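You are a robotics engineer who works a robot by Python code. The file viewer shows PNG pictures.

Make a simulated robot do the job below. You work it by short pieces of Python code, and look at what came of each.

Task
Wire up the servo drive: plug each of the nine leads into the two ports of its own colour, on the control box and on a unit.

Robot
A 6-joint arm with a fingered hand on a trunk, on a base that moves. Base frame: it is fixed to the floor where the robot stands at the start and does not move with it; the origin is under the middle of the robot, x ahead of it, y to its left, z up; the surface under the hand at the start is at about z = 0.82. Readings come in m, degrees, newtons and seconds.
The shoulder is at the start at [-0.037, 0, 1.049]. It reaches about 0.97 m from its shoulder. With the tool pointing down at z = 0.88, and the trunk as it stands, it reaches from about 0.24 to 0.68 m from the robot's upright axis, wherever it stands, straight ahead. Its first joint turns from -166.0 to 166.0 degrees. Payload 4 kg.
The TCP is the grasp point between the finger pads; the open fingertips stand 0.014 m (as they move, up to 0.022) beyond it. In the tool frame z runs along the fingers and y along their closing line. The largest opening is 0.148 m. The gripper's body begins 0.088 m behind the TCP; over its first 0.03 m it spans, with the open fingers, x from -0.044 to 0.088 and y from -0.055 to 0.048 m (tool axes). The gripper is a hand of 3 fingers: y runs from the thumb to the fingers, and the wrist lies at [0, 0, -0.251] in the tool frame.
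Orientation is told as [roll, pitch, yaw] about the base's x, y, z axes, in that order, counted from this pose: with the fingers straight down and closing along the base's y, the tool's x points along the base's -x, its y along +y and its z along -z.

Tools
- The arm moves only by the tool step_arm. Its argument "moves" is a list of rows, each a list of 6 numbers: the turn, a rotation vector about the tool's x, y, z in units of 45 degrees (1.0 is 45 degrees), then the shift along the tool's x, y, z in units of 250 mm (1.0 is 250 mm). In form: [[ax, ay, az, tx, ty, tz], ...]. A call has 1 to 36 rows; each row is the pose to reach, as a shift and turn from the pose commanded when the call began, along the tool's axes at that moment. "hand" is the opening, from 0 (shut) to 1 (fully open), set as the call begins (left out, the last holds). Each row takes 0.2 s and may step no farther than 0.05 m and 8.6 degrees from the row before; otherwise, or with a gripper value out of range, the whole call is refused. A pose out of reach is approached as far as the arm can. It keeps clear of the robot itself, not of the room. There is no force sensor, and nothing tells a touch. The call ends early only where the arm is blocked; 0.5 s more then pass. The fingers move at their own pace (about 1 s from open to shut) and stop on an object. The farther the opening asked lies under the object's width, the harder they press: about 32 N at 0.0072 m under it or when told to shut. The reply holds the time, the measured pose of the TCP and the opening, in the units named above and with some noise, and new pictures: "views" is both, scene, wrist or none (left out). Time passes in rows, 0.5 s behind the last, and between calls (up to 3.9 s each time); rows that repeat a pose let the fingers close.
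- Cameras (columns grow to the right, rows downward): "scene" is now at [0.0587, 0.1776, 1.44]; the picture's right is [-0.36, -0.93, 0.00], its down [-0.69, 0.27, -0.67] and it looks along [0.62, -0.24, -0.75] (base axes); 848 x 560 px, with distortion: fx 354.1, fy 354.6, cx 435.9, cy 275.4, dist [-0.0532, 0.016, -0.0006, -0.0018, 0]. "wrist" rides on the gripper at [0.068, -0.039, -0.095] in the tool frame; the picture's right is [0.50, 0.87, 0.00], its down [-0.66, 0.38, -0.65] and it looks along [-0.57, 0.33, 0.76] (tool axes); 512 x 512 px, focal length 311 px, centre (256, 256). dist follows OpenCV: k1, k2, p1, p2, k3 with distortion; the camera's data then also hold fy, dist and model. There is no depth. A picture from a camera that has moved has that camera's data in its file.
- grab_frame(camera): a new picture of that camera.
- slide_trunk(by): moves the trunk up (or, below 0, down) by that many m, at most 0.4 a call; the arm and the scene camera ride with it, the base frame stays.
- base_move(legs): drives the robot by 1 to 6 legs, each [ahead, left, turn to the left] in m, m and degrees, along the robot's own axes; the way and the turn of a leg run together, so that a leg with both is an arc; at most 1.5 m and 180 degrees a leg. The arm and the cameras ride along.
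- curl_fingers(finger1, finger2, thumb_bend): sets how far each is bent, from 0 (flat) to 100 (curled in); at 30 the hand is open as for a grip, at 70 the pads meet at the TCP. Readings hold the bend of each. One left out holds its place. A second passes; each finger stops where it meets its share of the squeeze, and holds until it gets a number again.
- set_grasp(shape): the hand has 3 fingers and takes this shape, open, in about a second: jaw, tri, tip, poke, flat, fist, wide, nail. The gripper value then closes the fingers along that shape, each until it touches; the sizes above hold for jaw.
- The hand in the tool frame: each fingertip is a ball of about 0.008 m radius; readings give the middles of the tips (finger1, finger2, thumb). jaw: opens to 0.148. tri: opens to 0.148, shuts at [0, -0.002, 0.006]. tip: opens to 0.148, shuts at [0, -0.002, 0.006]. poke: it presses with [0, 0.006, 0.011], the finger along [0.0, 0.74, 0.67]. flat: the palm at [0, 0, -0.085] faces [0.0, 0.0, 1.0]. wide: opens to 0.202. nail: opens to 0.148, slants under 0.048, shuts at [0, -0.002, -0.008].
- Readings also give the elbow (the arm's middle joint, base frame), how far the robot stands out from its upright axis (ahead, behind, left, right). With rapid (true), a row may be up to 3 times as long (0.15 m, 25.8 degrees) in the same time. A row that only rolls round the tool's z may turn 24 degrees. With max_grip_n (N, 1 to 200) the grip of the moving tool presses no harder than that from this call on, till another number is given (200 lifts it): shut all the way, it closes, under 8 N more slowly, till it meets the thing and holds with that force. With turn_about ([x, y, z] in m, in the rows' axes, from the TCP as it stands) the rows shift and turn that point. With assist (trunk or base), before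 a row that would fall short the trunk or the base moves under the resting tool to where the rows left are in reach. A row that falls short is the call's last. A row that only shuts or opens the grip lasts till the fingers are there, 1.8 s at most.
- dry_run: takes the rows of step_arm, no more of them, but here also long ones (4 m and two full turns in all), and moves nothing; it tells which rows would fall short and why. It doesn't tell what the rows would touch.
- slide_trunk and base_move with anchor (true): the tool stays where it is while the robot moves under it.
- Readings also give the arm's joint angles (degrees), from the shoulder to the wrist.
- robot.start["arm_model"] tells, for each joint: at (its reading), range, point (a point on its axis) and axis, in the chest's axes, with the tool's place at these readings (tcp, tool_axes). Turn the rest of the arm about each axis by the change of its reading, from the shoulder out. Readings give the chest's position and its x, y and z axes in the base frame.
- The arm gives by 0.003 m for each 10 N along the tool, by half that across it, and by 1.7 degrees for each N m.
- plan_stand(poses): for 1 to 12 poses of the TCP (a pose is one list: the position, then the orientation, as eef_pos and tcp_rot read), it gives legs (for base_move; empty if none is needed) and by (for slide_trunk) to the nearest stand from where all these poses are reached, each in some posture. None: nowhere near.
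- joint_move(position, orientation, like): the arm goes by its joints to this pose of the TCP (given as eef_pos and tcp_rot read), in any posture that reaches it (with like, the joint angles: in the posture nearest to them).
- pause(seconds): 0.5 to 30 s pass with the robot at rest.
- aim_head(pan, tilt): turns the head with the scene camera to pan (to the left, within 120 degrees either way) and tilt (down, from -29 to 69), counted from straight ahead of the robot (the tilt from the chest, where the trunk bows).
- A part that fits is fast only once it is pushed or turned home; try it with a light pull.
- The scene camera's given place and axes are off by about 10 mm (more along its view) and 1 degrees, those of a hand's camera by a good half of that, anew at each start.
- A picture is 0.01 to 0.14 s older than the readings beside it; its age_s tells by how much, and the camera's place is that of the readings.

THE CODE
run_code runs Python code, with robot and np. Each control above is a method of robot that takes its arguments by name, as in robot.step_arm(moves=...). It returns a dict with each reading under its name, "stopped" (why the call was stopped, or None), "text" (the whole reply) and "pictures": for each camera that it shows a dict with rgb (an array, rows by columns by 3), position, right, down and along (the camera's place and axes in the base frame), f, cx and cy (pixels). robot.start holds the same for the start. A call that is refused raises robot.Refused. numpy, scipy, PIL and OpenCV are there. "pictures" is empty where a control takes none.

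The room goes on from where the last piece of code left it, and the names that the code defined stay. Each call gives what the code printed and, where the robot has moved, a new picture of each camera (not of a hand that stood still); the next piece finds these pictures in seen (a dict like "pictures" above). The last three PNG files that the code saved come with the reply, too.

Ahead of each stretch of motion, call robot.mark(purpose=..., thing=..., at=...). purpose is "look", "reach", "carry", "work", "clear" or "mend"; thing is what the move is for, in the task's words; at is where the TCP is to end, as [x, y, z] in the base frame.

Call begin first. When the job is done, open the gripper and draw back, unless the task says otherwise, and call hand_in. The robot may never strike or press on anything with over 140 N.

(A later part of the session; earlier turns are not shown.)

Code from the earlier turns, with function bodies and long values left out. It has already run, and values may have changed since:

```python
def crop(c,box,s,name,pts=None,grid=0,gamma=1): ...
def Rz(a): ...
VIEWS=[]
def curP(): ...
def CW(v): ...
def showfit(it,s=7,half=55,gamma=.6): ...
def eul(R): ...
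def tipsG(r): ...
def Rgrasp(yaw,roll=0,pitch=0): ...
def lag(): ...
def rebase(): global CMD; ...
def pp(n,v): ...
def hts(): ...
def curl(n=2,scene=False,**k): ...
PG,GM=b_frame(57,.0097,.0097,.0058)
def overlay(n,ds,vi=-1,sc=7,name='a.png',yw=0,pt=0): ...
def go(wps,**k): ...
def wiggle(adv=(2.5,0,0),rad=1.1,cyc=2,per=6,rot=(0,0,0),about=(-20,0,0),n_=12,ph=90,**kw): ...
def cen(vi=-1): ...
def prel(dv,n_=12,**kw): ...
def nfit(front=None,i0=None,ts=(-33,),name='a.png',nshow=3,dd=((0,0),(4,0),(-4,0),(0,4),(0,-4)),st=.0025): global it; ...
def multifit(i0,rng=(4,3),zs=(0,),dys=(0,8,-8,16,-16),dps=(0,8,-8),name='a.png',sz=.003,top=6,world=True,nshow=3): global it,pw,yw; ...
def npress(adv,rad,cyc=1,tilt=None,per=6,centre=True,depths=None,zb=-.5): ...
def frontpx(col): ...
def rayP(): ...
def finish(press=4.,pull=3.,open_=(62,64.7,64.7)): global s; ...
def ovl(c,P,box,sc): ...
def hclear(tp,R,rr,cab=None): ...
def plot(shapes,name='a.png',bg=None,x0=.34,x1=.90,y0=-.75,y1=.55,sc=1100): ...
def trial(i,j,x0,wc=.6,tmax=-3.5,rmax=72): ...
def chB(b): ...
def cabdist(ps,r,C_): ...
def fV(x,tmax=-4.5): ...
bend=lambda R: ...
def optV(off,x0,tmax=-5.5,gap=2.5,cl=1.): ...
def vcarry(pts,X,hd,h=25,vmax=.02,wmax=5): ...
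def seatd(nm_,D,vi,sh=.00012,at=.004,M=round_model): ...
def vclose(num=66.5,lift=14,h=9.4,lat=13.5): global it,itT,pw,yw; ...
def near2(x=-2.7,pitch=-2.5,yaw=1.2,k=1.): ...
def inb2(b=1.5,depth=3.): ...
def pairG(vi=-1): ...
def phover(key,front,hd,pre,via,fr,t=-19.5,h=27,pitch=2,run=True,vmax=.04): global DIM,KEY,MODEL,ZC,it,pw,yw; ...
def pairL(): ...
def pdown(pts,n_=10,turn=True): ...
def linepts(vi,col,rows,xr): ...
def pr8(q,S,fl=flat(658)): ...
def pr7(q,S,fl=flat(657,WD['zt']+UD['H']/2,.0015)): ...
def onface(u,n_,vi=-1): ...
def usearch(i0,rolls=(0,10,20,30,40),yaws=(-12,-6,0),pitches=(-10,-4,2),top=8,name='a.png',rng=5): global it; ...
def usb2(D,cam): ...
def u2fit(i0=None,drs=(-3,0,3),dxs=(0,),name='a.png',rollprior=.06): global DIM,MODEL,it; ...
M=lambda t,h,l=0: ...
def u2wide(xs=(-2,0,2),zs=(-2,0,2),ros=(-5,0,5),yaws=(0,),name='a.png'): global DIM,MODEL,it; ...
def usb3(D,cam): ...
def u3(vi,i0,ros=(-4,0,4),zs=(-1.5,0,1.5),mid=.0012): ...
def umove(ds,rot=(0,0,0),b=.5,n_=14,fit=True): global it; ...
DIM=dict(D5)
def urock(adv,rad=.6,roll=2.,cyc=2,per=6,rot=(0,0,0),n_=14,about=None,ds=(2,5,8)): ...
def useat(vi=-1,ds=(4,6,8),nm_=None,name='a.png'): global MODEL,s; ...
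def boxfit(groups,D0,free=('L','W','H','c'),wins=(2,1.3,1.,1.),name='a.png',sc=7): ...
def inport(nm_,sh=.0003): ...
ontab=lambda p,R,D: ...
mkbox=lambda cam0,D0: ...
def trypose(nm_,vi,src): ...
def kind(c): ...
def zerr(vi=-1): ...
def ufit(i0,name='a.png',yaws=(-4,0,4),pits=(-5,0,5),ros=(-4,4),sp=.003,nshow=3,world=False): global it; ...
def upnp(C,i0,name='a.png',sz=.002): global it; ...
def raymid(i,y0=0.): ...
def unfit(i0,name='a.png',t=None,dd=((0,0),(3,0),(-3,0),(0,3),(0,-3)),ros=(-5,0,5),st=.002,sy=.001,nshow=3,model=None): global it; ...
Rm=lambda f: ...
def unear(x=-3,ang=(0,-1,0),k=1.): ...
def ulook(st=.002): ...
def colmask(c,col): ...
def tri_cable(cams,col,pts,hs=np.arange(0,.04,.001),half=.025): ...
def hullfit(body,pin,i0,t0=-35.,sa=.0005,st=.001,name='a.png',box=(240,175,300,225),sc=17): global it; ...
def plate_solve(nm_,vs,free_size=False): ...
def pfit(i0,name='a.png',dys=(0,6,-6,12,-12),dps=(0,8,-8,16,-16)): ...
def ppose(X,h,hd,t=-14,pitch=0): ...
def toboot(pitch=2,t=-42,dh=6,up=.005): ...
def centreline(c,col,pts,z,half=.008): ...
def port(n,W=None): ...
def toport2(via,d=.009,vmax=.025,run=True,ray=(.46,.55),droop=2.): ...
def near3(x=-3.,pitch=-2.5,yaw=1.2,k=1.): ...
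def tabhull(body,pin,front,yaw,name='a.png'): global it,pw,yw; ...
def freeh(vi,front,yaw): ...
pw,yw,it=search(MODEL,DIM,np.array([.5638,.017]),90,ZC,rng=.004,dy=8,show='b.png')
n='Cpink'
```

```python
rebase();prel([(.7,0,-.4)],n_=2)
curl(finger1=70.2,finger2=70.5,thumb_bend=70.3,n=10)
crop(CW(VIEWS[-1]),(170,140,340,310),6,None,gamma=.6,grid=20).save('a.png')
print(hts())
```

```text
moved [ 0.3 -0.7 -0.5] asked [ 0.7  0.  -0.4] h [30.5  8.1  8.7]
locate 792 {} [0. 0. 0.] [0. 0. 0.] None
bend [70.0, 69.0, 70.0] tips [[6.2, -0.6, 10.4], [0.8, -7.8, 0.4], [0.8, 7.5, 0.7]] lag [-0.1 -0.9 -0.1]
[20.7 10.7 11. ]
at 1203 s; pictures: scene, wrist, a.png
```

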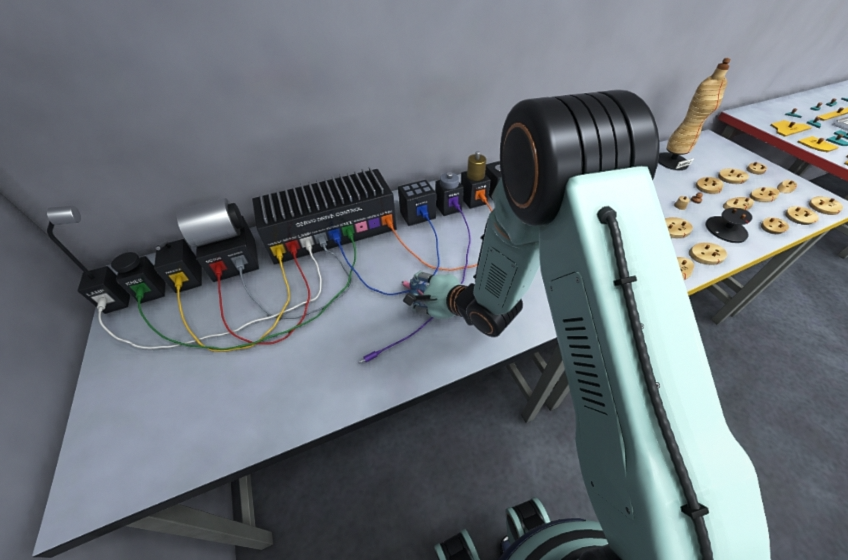

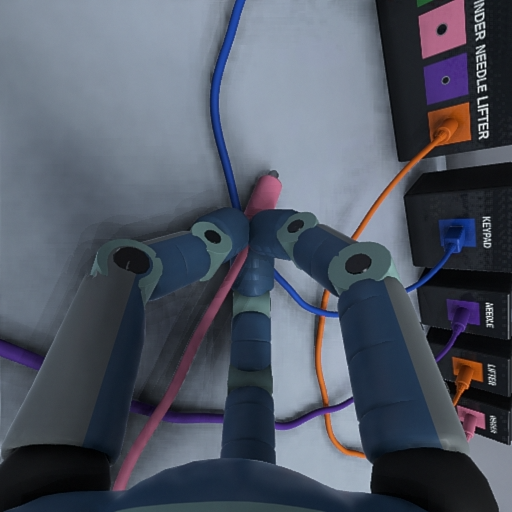

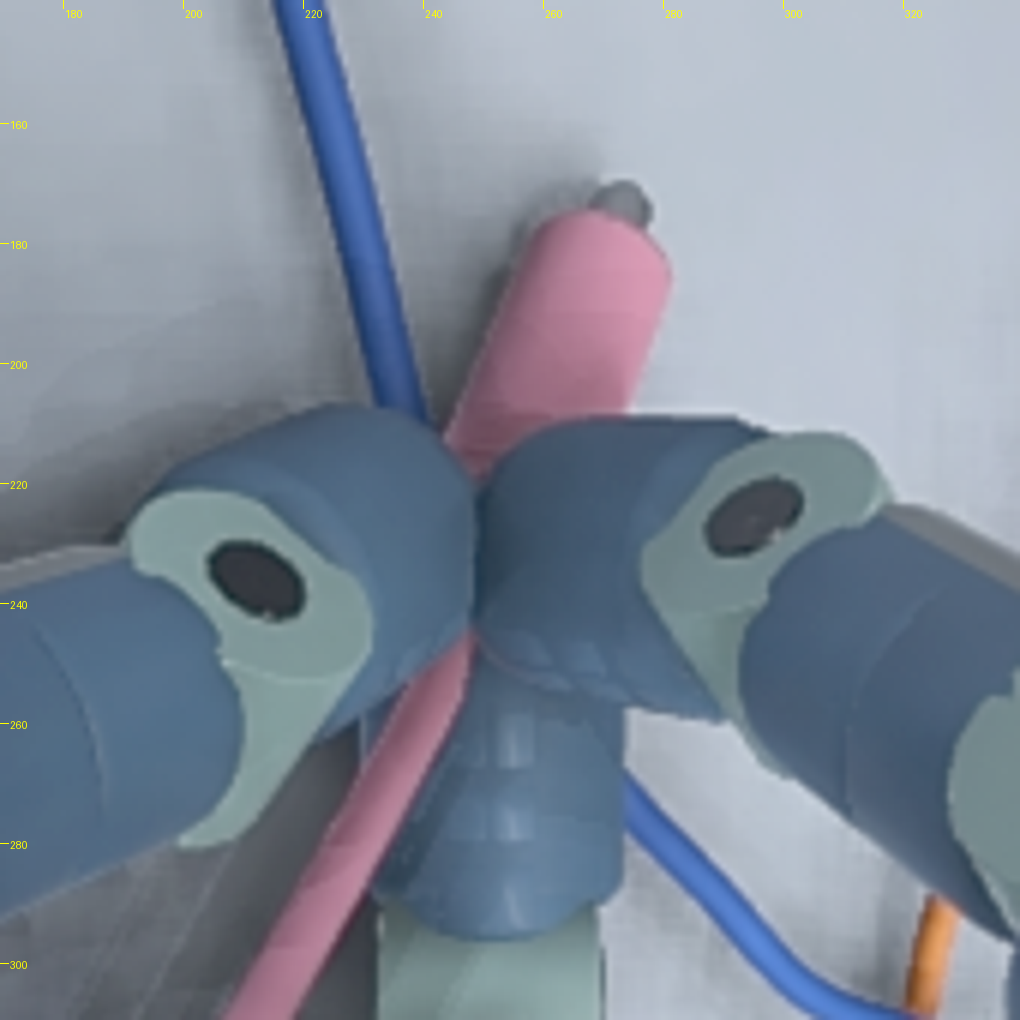

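```python
rebase();P,R=curP();a=eul(R@GM.T);robot.mark(purpose='carry',thing='pink lead plug',at=[float(x) for x in pp(n,(-45,0,0))])
go([(P+[0,0,.008],R),(P+Rz(a[2])@np.array((.004,0,.030)),Rgrasp(a[2]-4,a[0],-a[1]+7))],vmax=.012,n=12,scene=False,usecmd=False)
crop(CW(VIEWS[-1]),(170,140,340,310),6,None,gamma=.6,grid=20).save('b.png')
fp=frontpx('pink');print(fp)
e=nfit(fp,ts=(-33,-35,-37,-39),name=None);showfit(it,s=7,half=60).save('a.png')
```

```text
clearance mm: {'table': (5.3, 'f2dist', 0)}
5 rows; q min [  7.  39. 122. -34. -59.  65.] max [  8.  40. 125. -27. -50.  68.] err 0.0
locate 793 {} [0. 0. 0.] [0. 0. 0.] None
miss mm [1.  1.7 0.4] deg [-0.2  0.3  0. ] lag [1.  1.7 0.4] bend [69.0, 68.0, 70.0] tips [[7.9, -0.7, 10.4], [1.6, -9.6, -0.8], [1.6, 6.8, 0.8]]
(np.float64(269.6951219512195), np.float64(186.0))
793 G [40.9  0.9 -5.8] [ 0.4 13.4  3.4] n 58 sc 49 med 0.12 f1,f2,th in plug [[-35.9, 0.4, 8.0], [-39.9, -8.2, -4.4], [-39.4, 8.2, -2.7]]
793 G [40.7  1.  -5.6] [-0.1 13.3  3.5] n 57 sc 49 med 0.11 f1,f2,th in plug [[-35.7, 0.3, 8.0], [-39.7, -8.2, -4.5], [-39.1, 8.1, -2.7]]
793 G [40.5  1.2 -5.4] [-0.5 13.2  3.6] n 54 sc 47 med 0.11 f1,f2,th in plug [[-35.4, 0.1, 7.9], [-39.5, -8.2, -4.6], [-38.9, 8.1, -2.7]]
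tip vs Cpink (in, left, up) mm [-176.92  -42.72   -6.39] angles [ 0.1  6.7 18.3]
at 1205 s; pictures: scene, wrist, b.png, a.png
```

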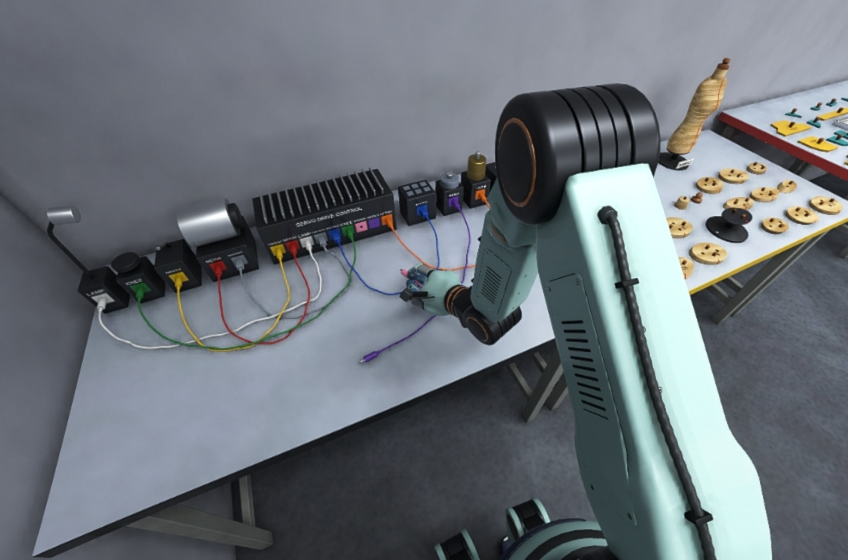

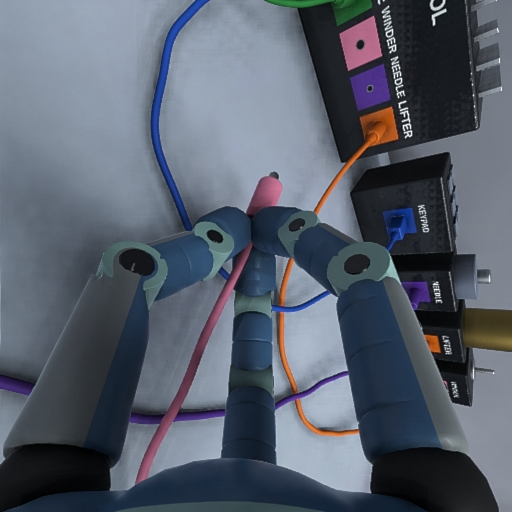

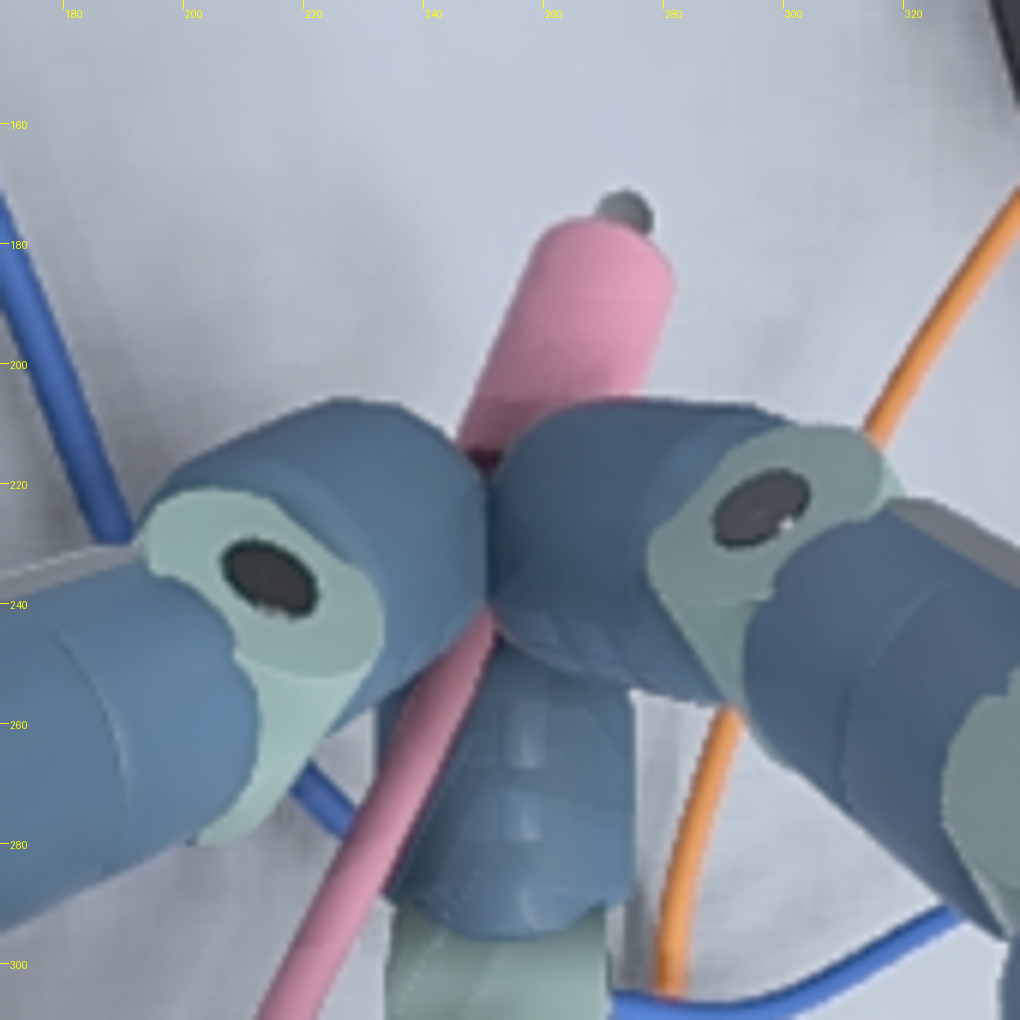

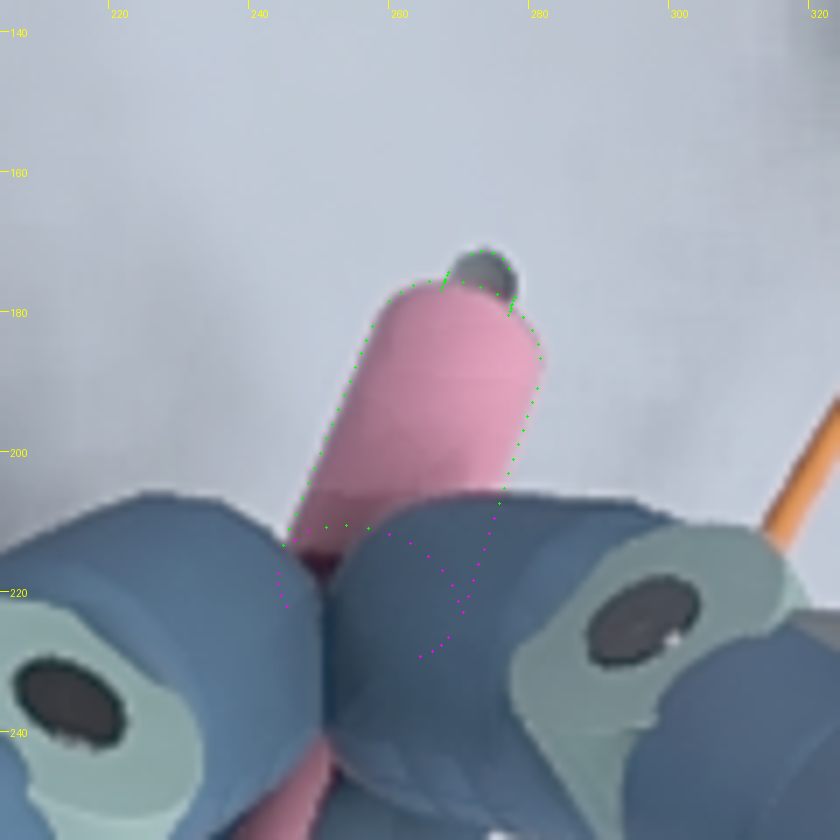

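```python
print(curP()[0],port(n))
for ROLL in (-3,0,3,6):
    print(ROLL);toport2([((.68,-.150,.876),.4),((.73,-.122,.880),.85)],run=False)
im=CW(VIEWS[-1]);crop(im,(235,190,285,240),18,None,gamma=.5,grid=10).save('a.png')
```

```text
[ 0.6065 -0.1751  0.8617] [ 0.8283 -0.1077  0.8661]
-3
clearance mm: {}
10 rows; q min [-11.  39.  94. -25. -57.  49.] max [  6.  52. 124.  16. -49.  64.] err 0.0
0
clearance mm: {}
10 rows; q min [-11.  39.  94. -25. -57.  53.] max [  6.  52. 124.  14. -48.  65.] err 0.0
3
clearance mm: {}
10 rows; q min [-10.  39.  94. -25. -57.  57.] max [  6.  52. 124.  12. -48.  65.] err 0.0
6
clearance mm: {}
10 rows; q min [-10.  39.  94. -25. -57.  61.] max [  6.  52. 124.  11. -48.  66.] err 0.0
at 1205 s; pictures: a.png
```

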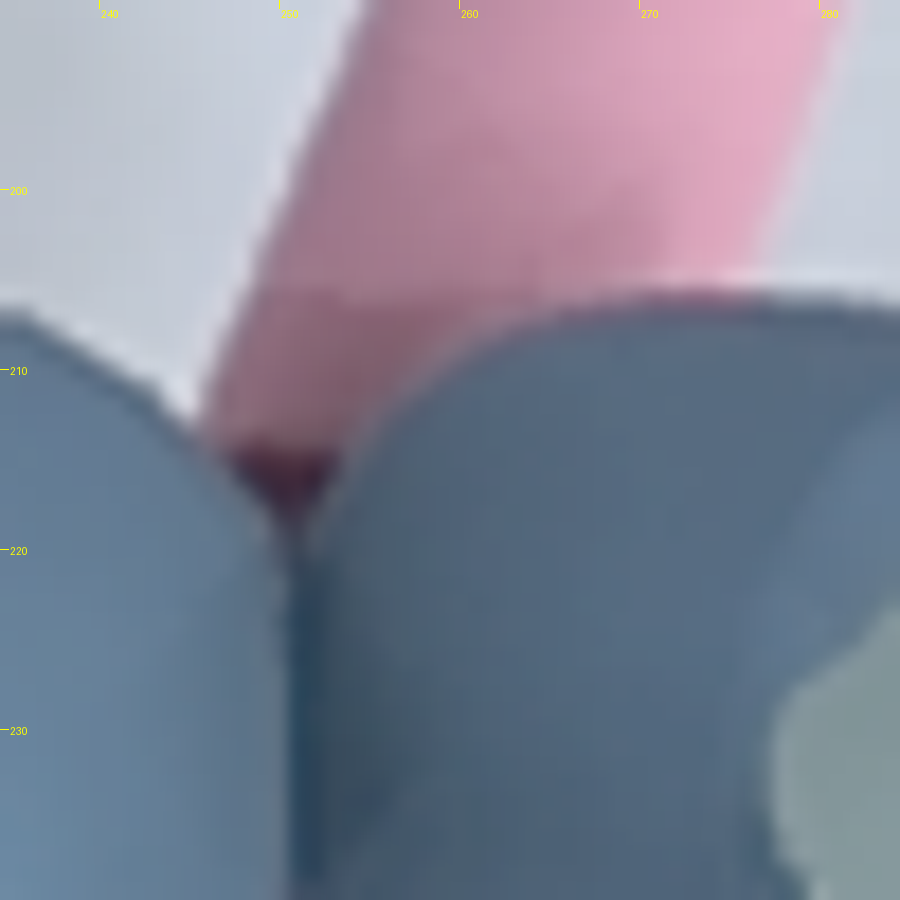

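```python
ROLL=-3
e=toport2([((.68,-.150,.876),.4),((.73,-.122,.880),.85)])
```

```text
clearance mm: {}
10 rows; q min [-11.  39.  94. -25. -57.  49.] max [  6.  52. 124.  16. -49.  64.] err 0.0
locate 794 {'Cpurple': 13, 'Cgreen': 31, 'Cgrey': 1, 'Cblue': 17, 'Cpink': 29} [1.   0.23 0.89] [0.03 0.   0.05] 0.09
miss mm [ 1.1 -0.7  1. ] deg [ 0.2 -0.4  0.1] lag [ 1.1 -0.7  1. ] bend [70.0, 69.0, 70.0] tips [[7.4, -0.5, 11.1], [1.5, -8.2, 0.3], [1.6, 6.8, 0.8]]
794 G [38.7  3.1 -3.7] [ 1.  11.3  5.8] n 56 sc 49 med 0.18 f1,f2,th in plug [[-33.8, -0.3, 8.3], [-38.2, -7.5, -3.4], [-36.7, 7.4, -2.9]]
794 G [38.7  3.1 -3.7] [ 0.9 11.3  5.8] n 56 sc 49 med 0.18 f1,f2,th in plug [[-33.8, -0.3, 8.3], [-38.2, -7.5, -3.4], [-36.7, 7.4, -2.9]]
tip vs Cpink (in, left, up) mm [-10.48   6.37   9.49] angles [-3.  -4.4  2.7]
off the ray [0.   0.05 3.68] [ 1.     -0.602  -0.5546] ring [-55.3   4.2   6.7] [70.0, 69.0, 70.0]
at 1207 s; pictures: scene, wrist, a.png
```

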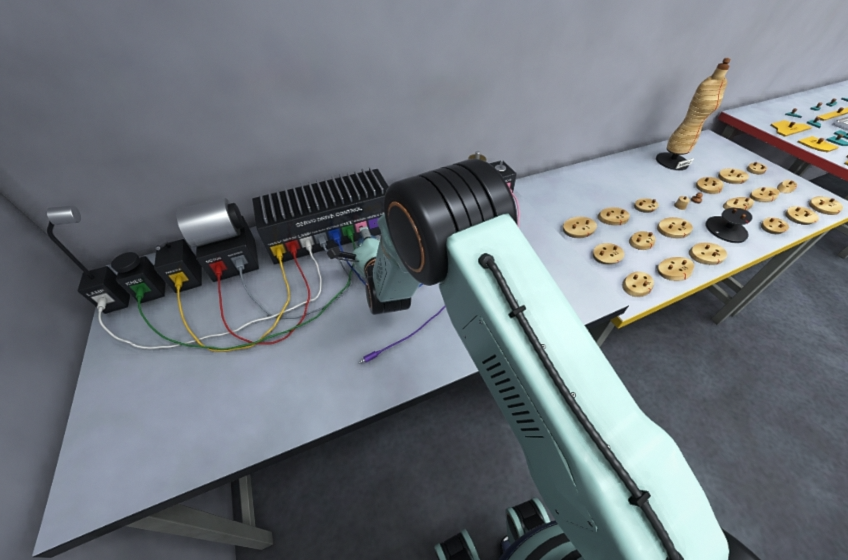

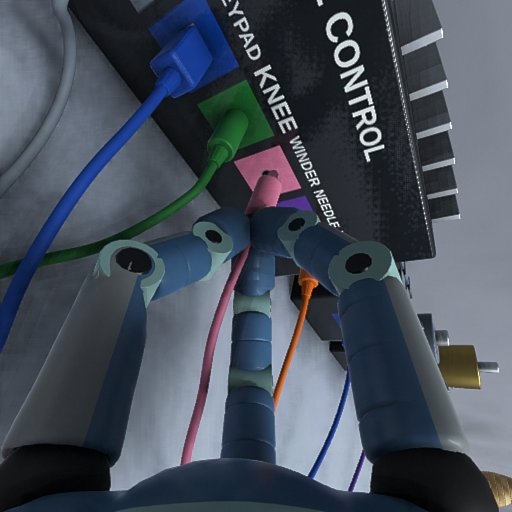

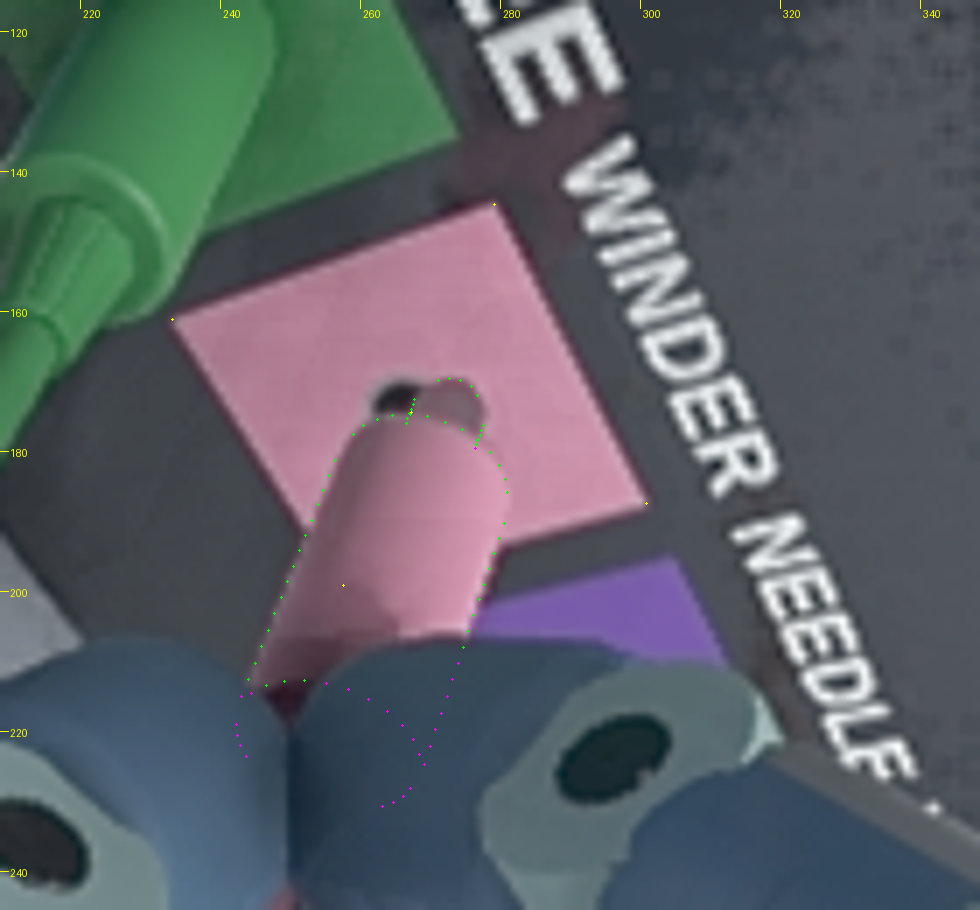

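```python
e=near3()
```

```text
clearance mm: {}
795 G [38.3  3.3 -3.3] [ 0.9 11.1  5.6] n 40 sc 38 med 0.09 f1,f2,th in plug [[-33.3, -0.6, 8.1], [-37.7, -7.9, -3.6], [-36.3, 7.0, -3.1]]
tip vs Cpink (in, left, up) mm [-3.45  1.66  1.03] angles [-3.1 -2.6  0.9]
off the ray [ 0.   -0.58 -0.94] ring [-47.9   0.4  -0.5] lag [ 1.3 -1.   0.2] [70.0, 69.0, 70.0]
at 1208 s; pictures: scene, wrist, a.png
```

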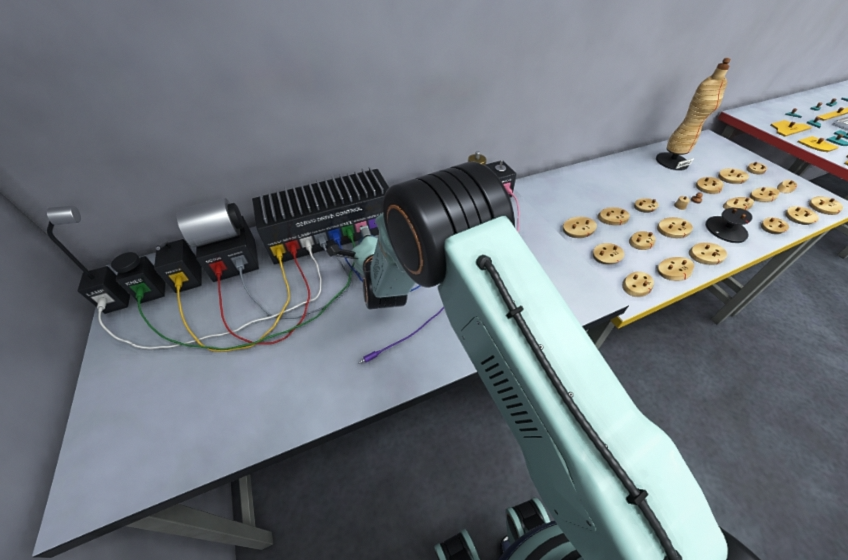

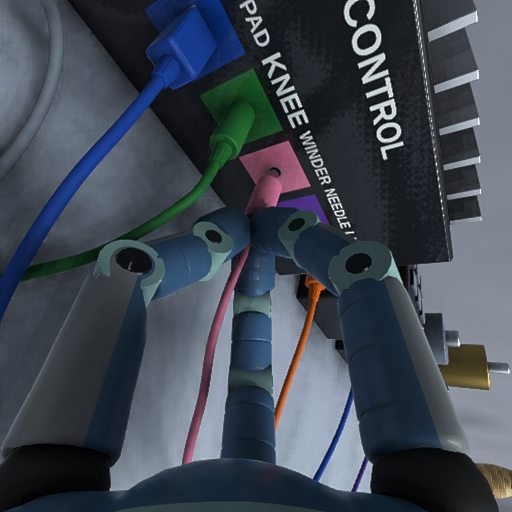

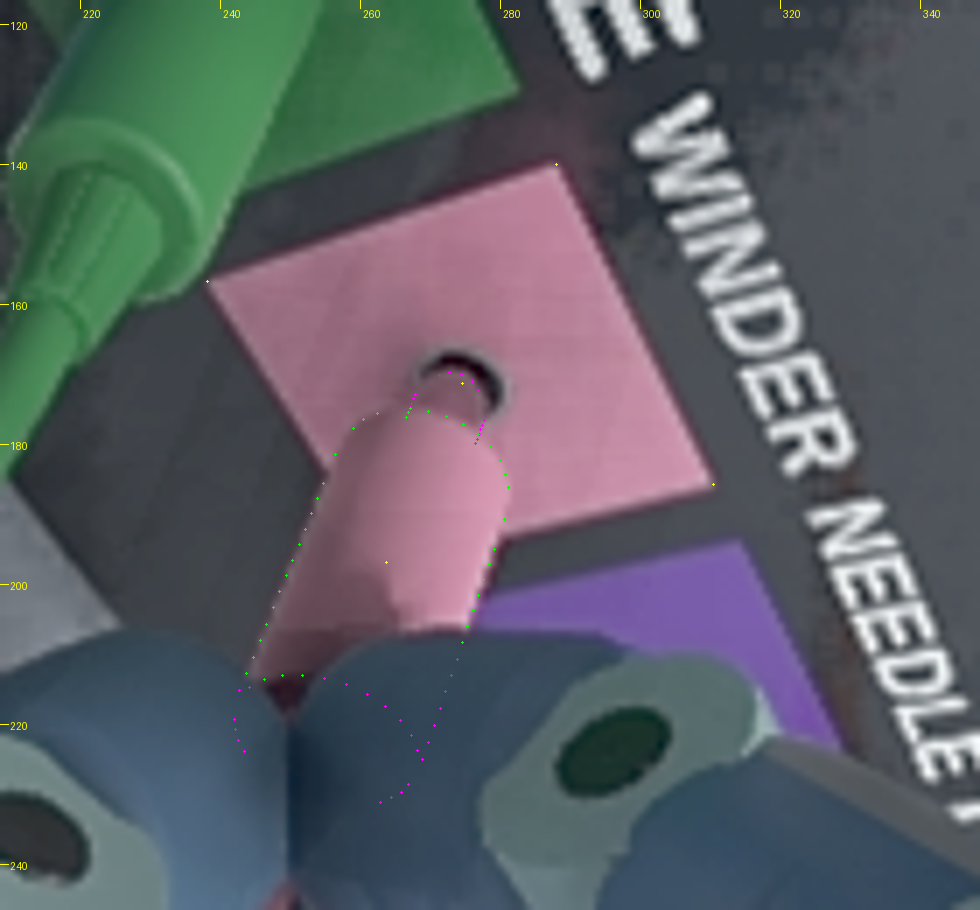

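```python
inb2(b=.9,depth=3)
print(lag())
```

```text
locate 796 {'Cpurple': 12, 'Cblue': 15, 'Cpink': 29, 'Cgreen': 30} [0.66 0.94 1.06] [0.05 0.02 0.  ] 0.05
moved [ 4.71 -1.01 -0.17] asked [ 5.55 -0.74  0.24] lag [-0.8 -0.3 -0.4] tips [[7.4, -0.5, 11.1], [0.9, -7.8, -0.2], [0.1, 9.1, 0.6]]
ring [-43.7   0.3  -1.1] [70.0, 69.0, 69.0]
[-0.8 -0.3 -0.4]
at 1209 s; pictures: scene, wrist, a.png
```

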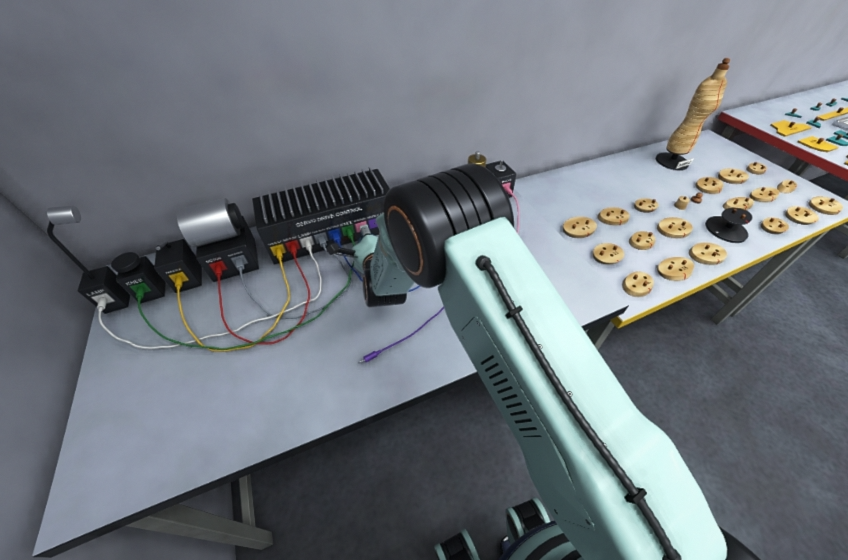

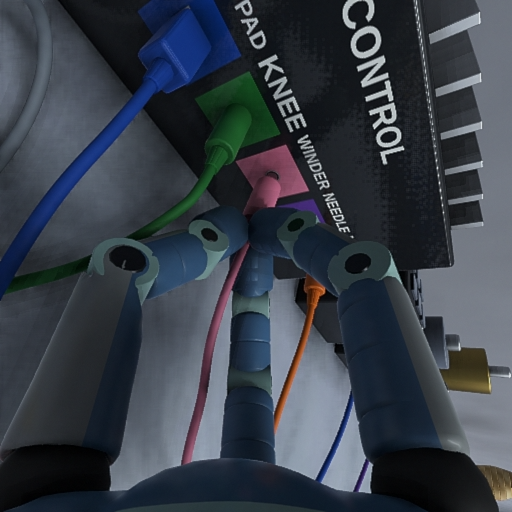

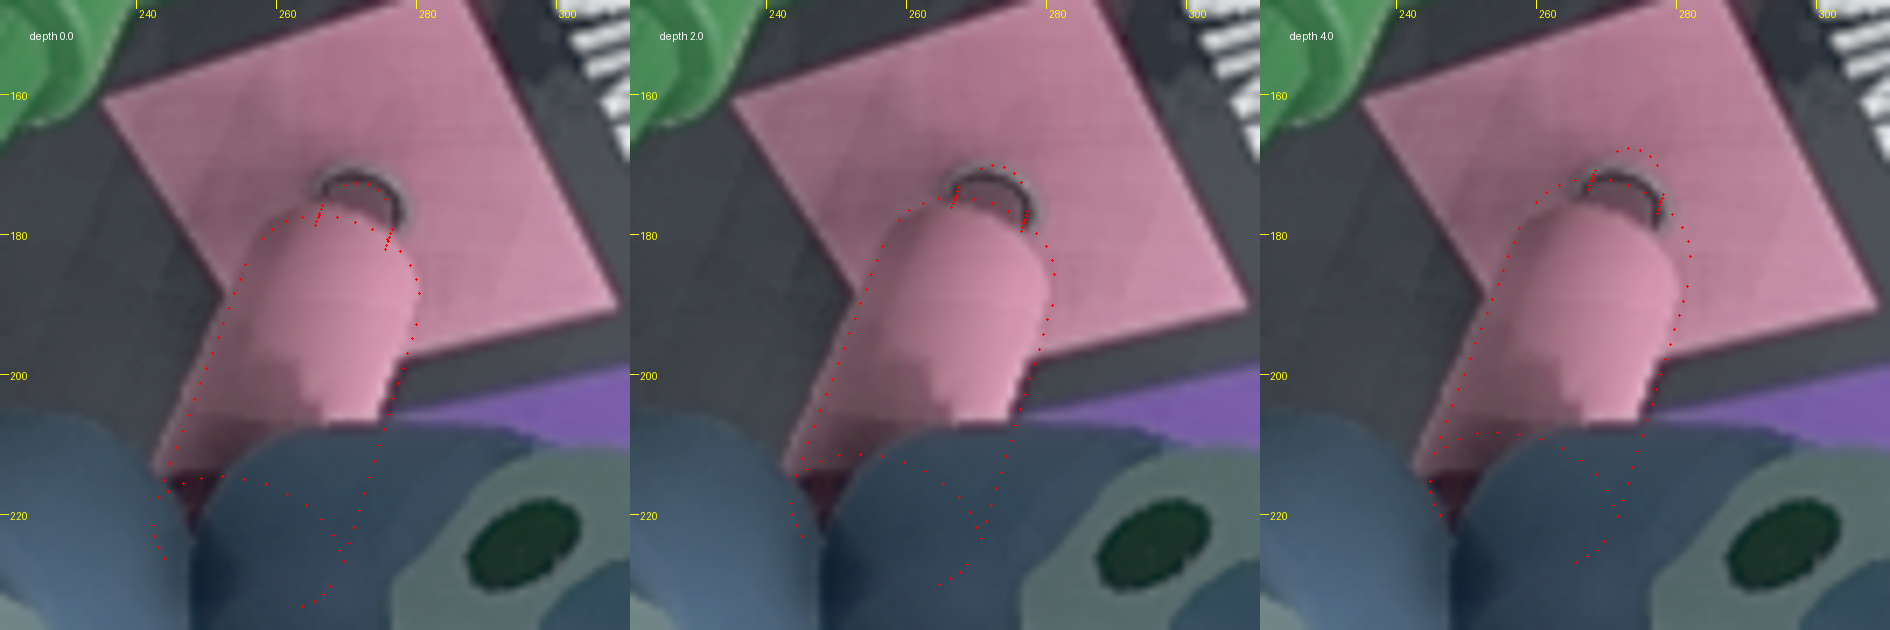

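```python
c=cen();wiggle(adv=(4,-c[1]*.8,.3-c[2]),rad=.5,cyc=1,about=tuple(c));print('ring',cen());overlay(n,[2,4,6],sc=7)
```

```text
clearance mm: {}
locate 797 {'Cpurple': 10, 'Cblue': 16, 'Cpink': 29, 'Cgreen': 30} [ 0.66 -0.78  0.24] [0.01 0.02 0.  ] 0.08
bend [70.0, 69.0, 70.0] lag [-2.8 -0.  -0.8] tips [[-39.0, -0.2, 8.1], [-44.1, -9.7, -4.6], [-42.2, 7.8, -4.6]] hand [ -2.8 -13.8  -4. ]
ring [-41.8  -0.7  -0.4]
at 1211 s; pictures: scene, wrist, a.png
```

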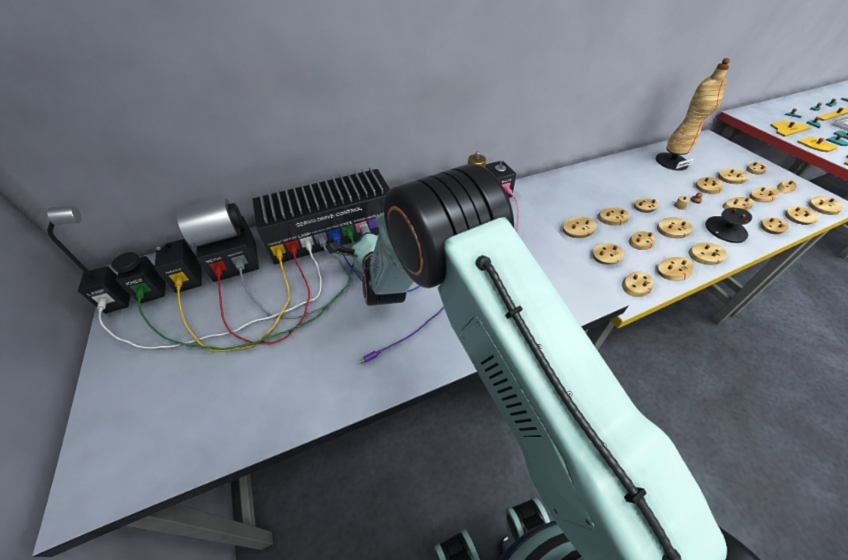

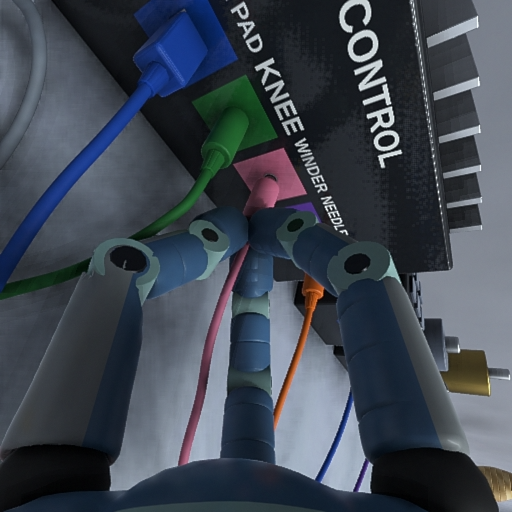

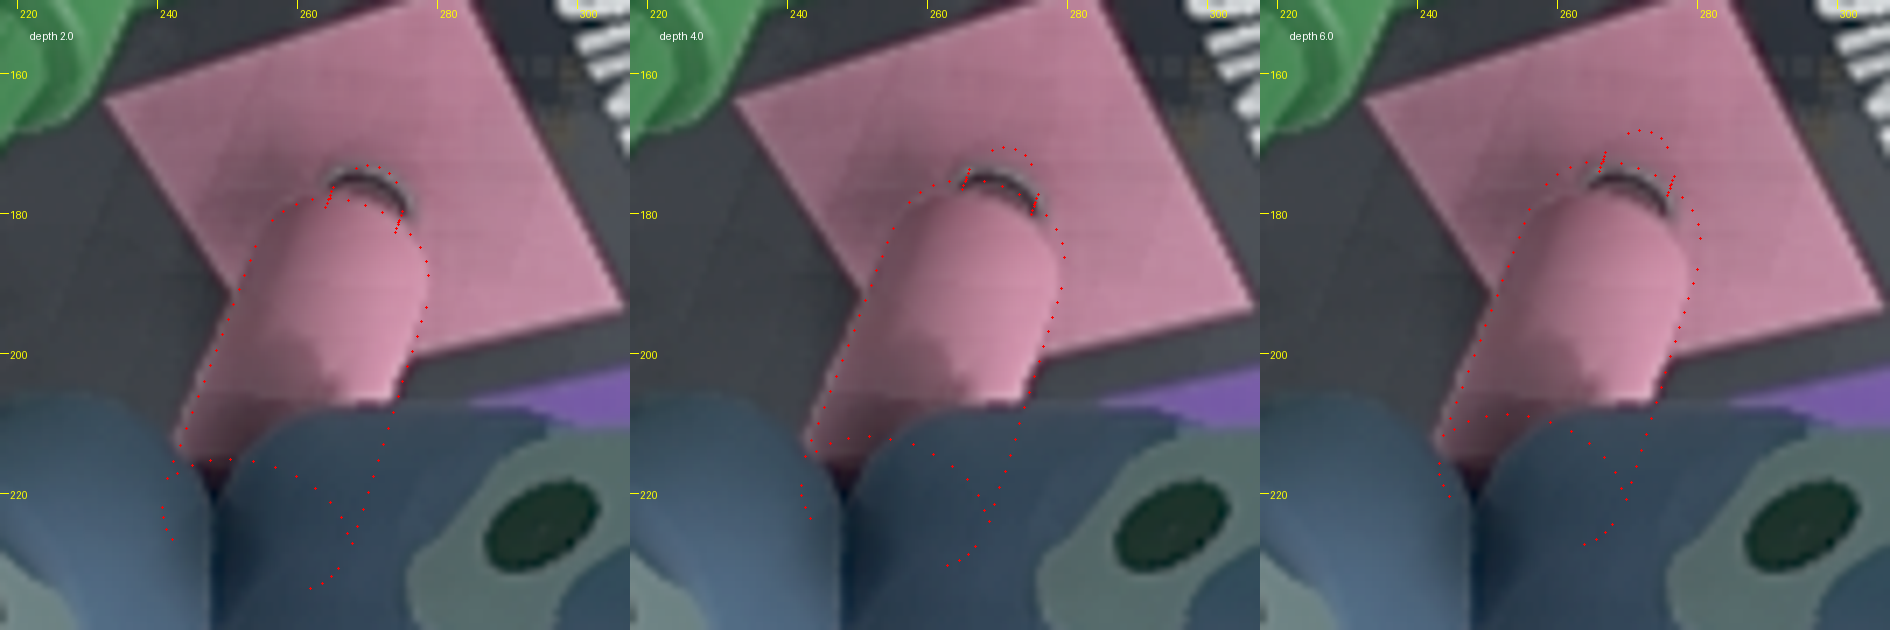

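```python
npress(5.,.7,cyc=2,tilt=10.5,zb=.7,depths=[4,6,8])
```

```text
centre [-41.8  -0.7  -0.4] turn [-0.5 -8.7  5.6]
clearance mm: {}
locate 798 {'Cgreen': 31, 'Cgrey': 4, 'Corange': 7, 'Cblue': 29, 'Cpink': 25} [0.5  0.45 1.36] [0.06 0.03 0.02] 0.09
bend [70.0, 68.0, 70.0] lag [-5.1  0.5 -0.9] tips [[-38.5, 1.9, 9.5], [-39.4, -8.3, -2.9], [-38.1, 7.6, -3.8]] hand [ -3.  -22.3   1.6]
[-38.7   0.4   0.9]
at 1214 s; pictures: scene, wrist, a.png
```

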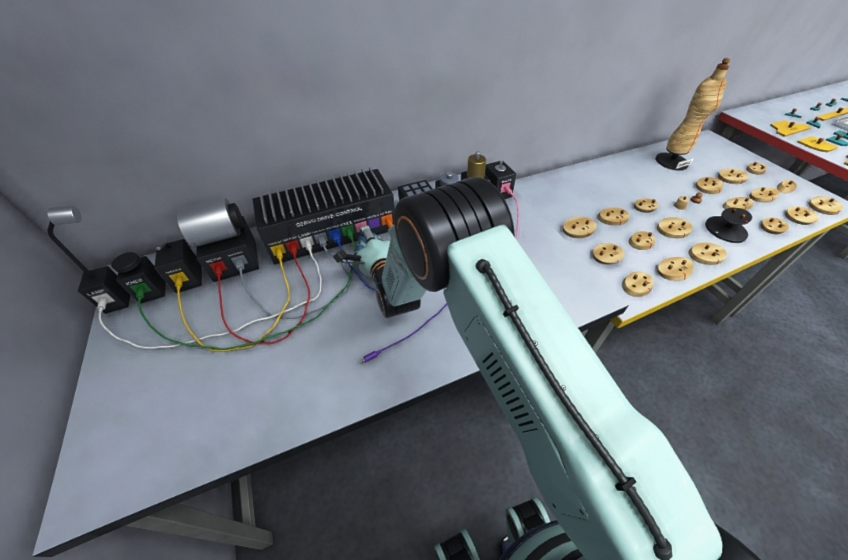

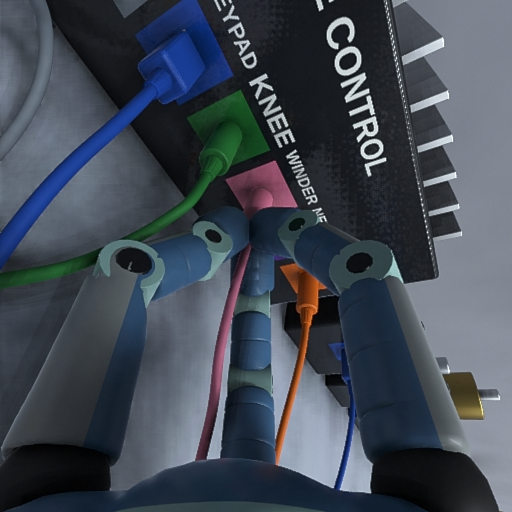

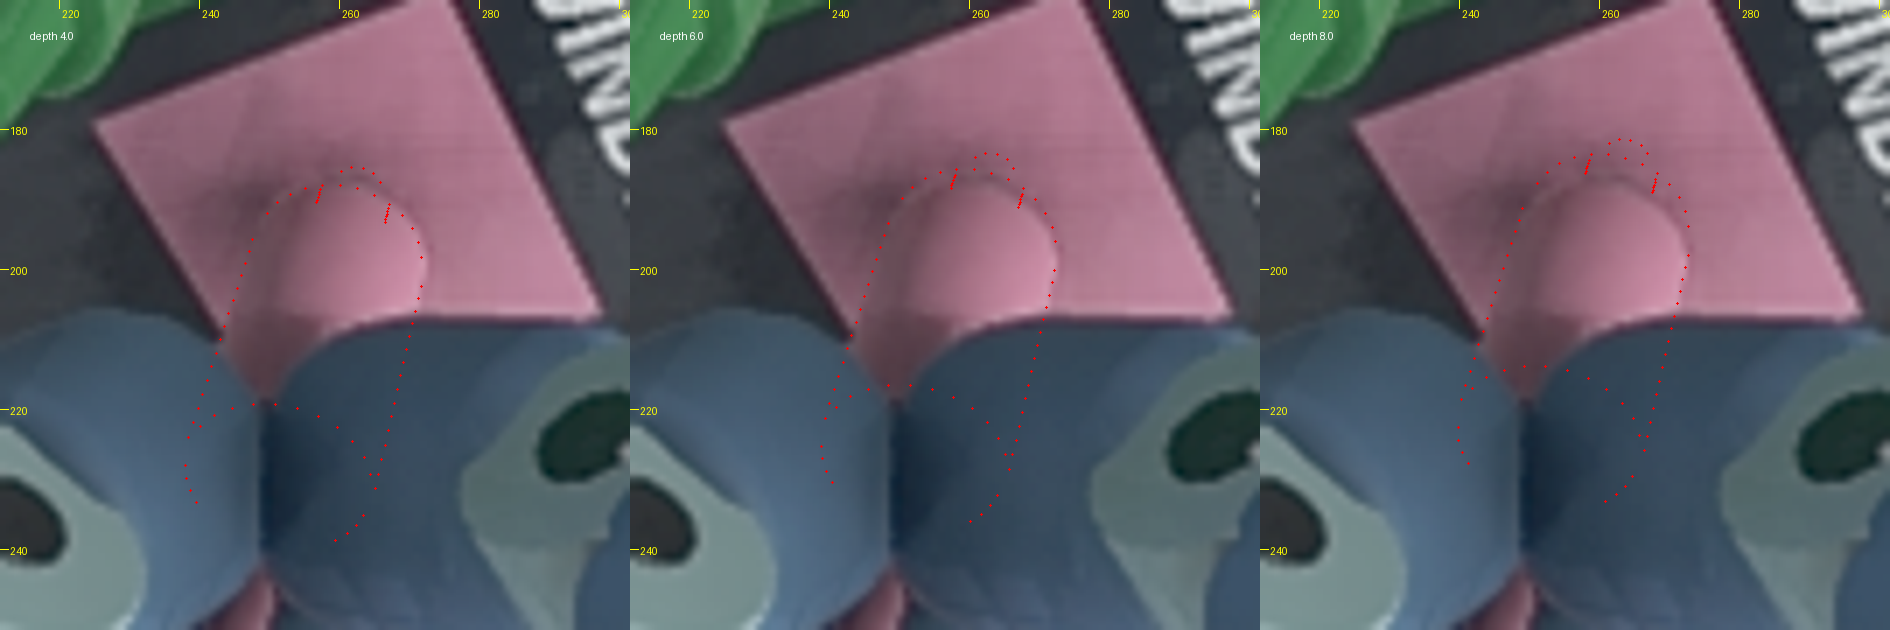

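```python
c=cen();wiggle(adv=(7.5,-c[1]*.6,(.7-c[2])*.6),rad=.85,cyc=2,about=tuple(c));print('ring',cen());overlay(n,[7,8.7],sc=7)
```

```text
clearance mm: {}
locate 799 {'Cgreen': 31, 'Cgrey': 6, 'Corange': 10, 'Cblue': 30, 'Cpink': 23} [-0.03  0.85  0.41] [ 0.06 -0.02  0.02] 0.1
bend [70.0, 68.0, 69.0] lag [-5.9  0.7  1.3] tips [[-30.2, 1.9, 8.9], [-32.3, -7.5, -3.7], [-33.3, 9.1, -2.3]] hand [ -3.3 -22.9   1.7]
ring [-31.9   1.2   1. ]
at 1217 s; pictures: scene, wrist, a.png
```

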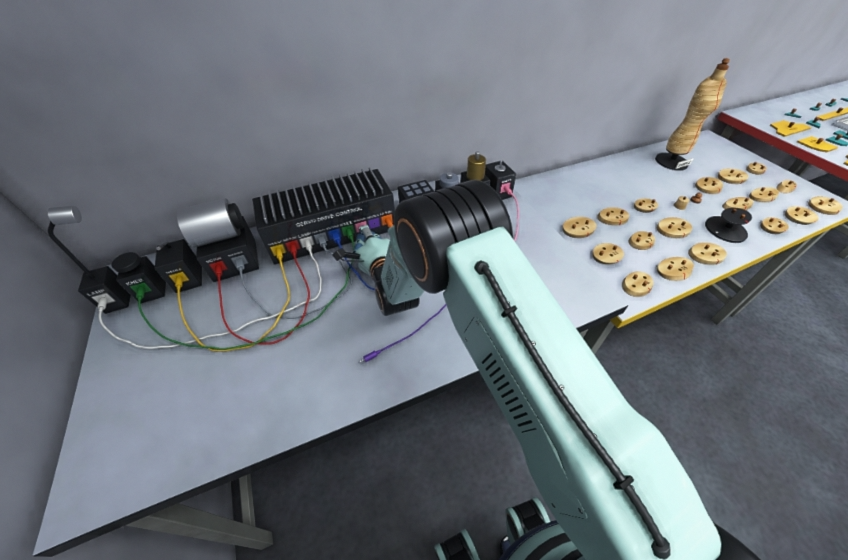

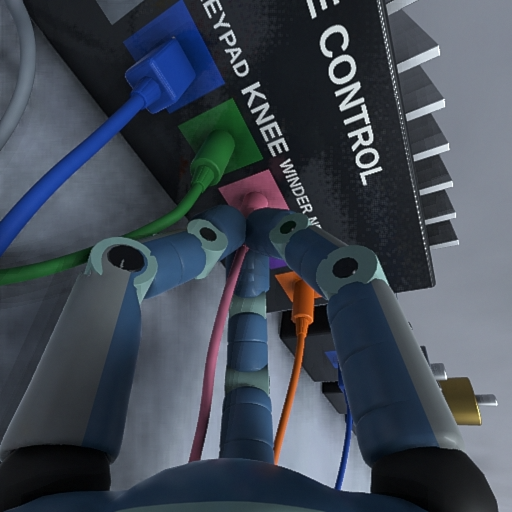

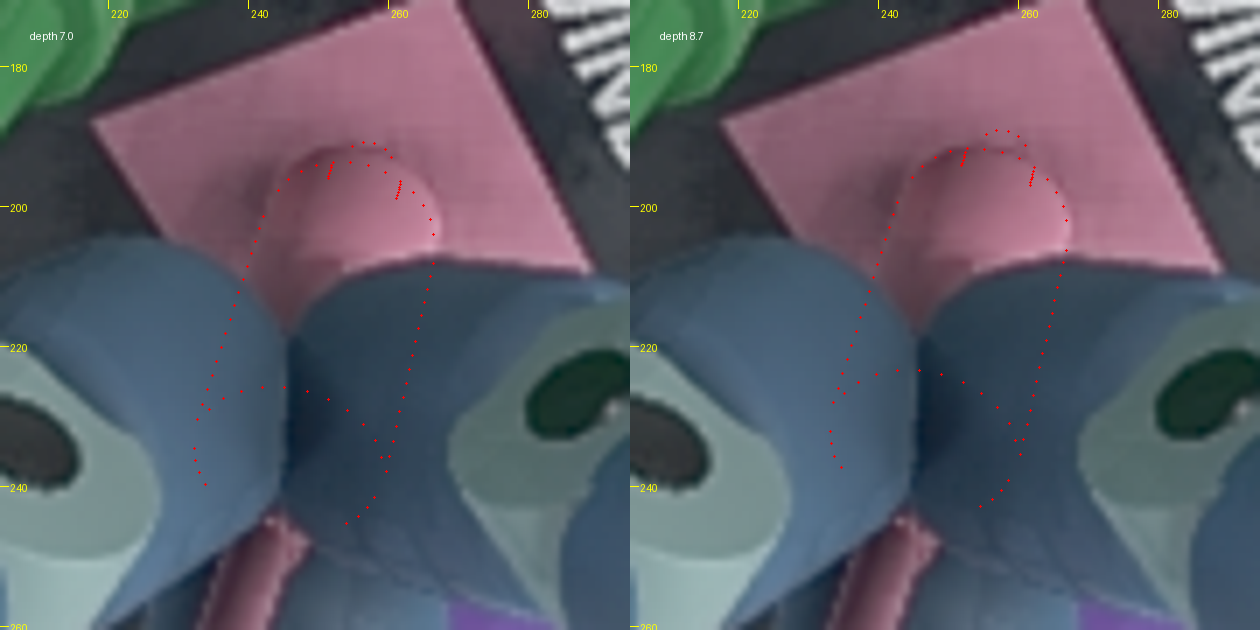

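```python
finish(press=3.)
_=seatd(n,DIM,len(VIEWS)-1)
```

```text
clearance mm: {'Cgreen': (2.3, 'thdip', 5)}
locate 800 {'Cpurple': 2, 'Cgreen': 31, 'Cgrey': 5, 'Corange': 12, 'Cblue': 28, 'Cpink': 21} [0.39 0.69 0.71] [ 0.09  0.01 -0.01] 0.11
bend [70.0, 68.0, 70.0] lag [-6.6  0.8  0.9] tips [[-27.9, 0.8, 10.8], [-30.0, -8.2, -4.3], [-29.8, 8.9, -2.9]] hand [ -3.3 -22.6   1.8]
ring [-29.2   0.5   1.2]
locate 801 {'Cgreen': 31, 'Cgrey': 4, 'Corange': 8, 'Cblue': 26, 'Cpink': 24} [0.38 0.86 0.46] [ 0.07  0.04 -0.04] 0.09
moved [-2.29 -0.91  0.2 ] asked [-9.6  0.   0. ] lag [ 0.7 -0.1  1.2] tips [[5.6, 0.4, 9.6], [0.4, -8.7, -2.1], [1.2, 8.5, -1.0]]
ring [-32.1  -0.2   1.1]
locate 802 {'Cpurple': 13, 'Cgreen': 31, 'Cgrey': 3, 'Corange': 29, 'Cblue': 27, 'Cpink': 22} [1.44 0.46 0.08] [ 0.07 -0.02  0.03] 0.1
bend [62.0, 64.0, 64.0] tips [[14.9, 0.6, 22.9], [-2.8, -16.8, -3.8], [-2.6, 16.8, -4.1]] lag [-0.9 -0.6  1. ]
Cpink 802 depth 8.77 [-0.   1.8  2. ] rear [-26.3  -1.    0.9] sc 46 0.26
Cpink 802 front face vs plate [(47, 0.08, [1.7, 1.8]), (47, 0.07, [1.7, 1.7]), (46, 0.09, [1.7, 1.8])]
at 1220 s; pictures: scene, wrist, a.png
```

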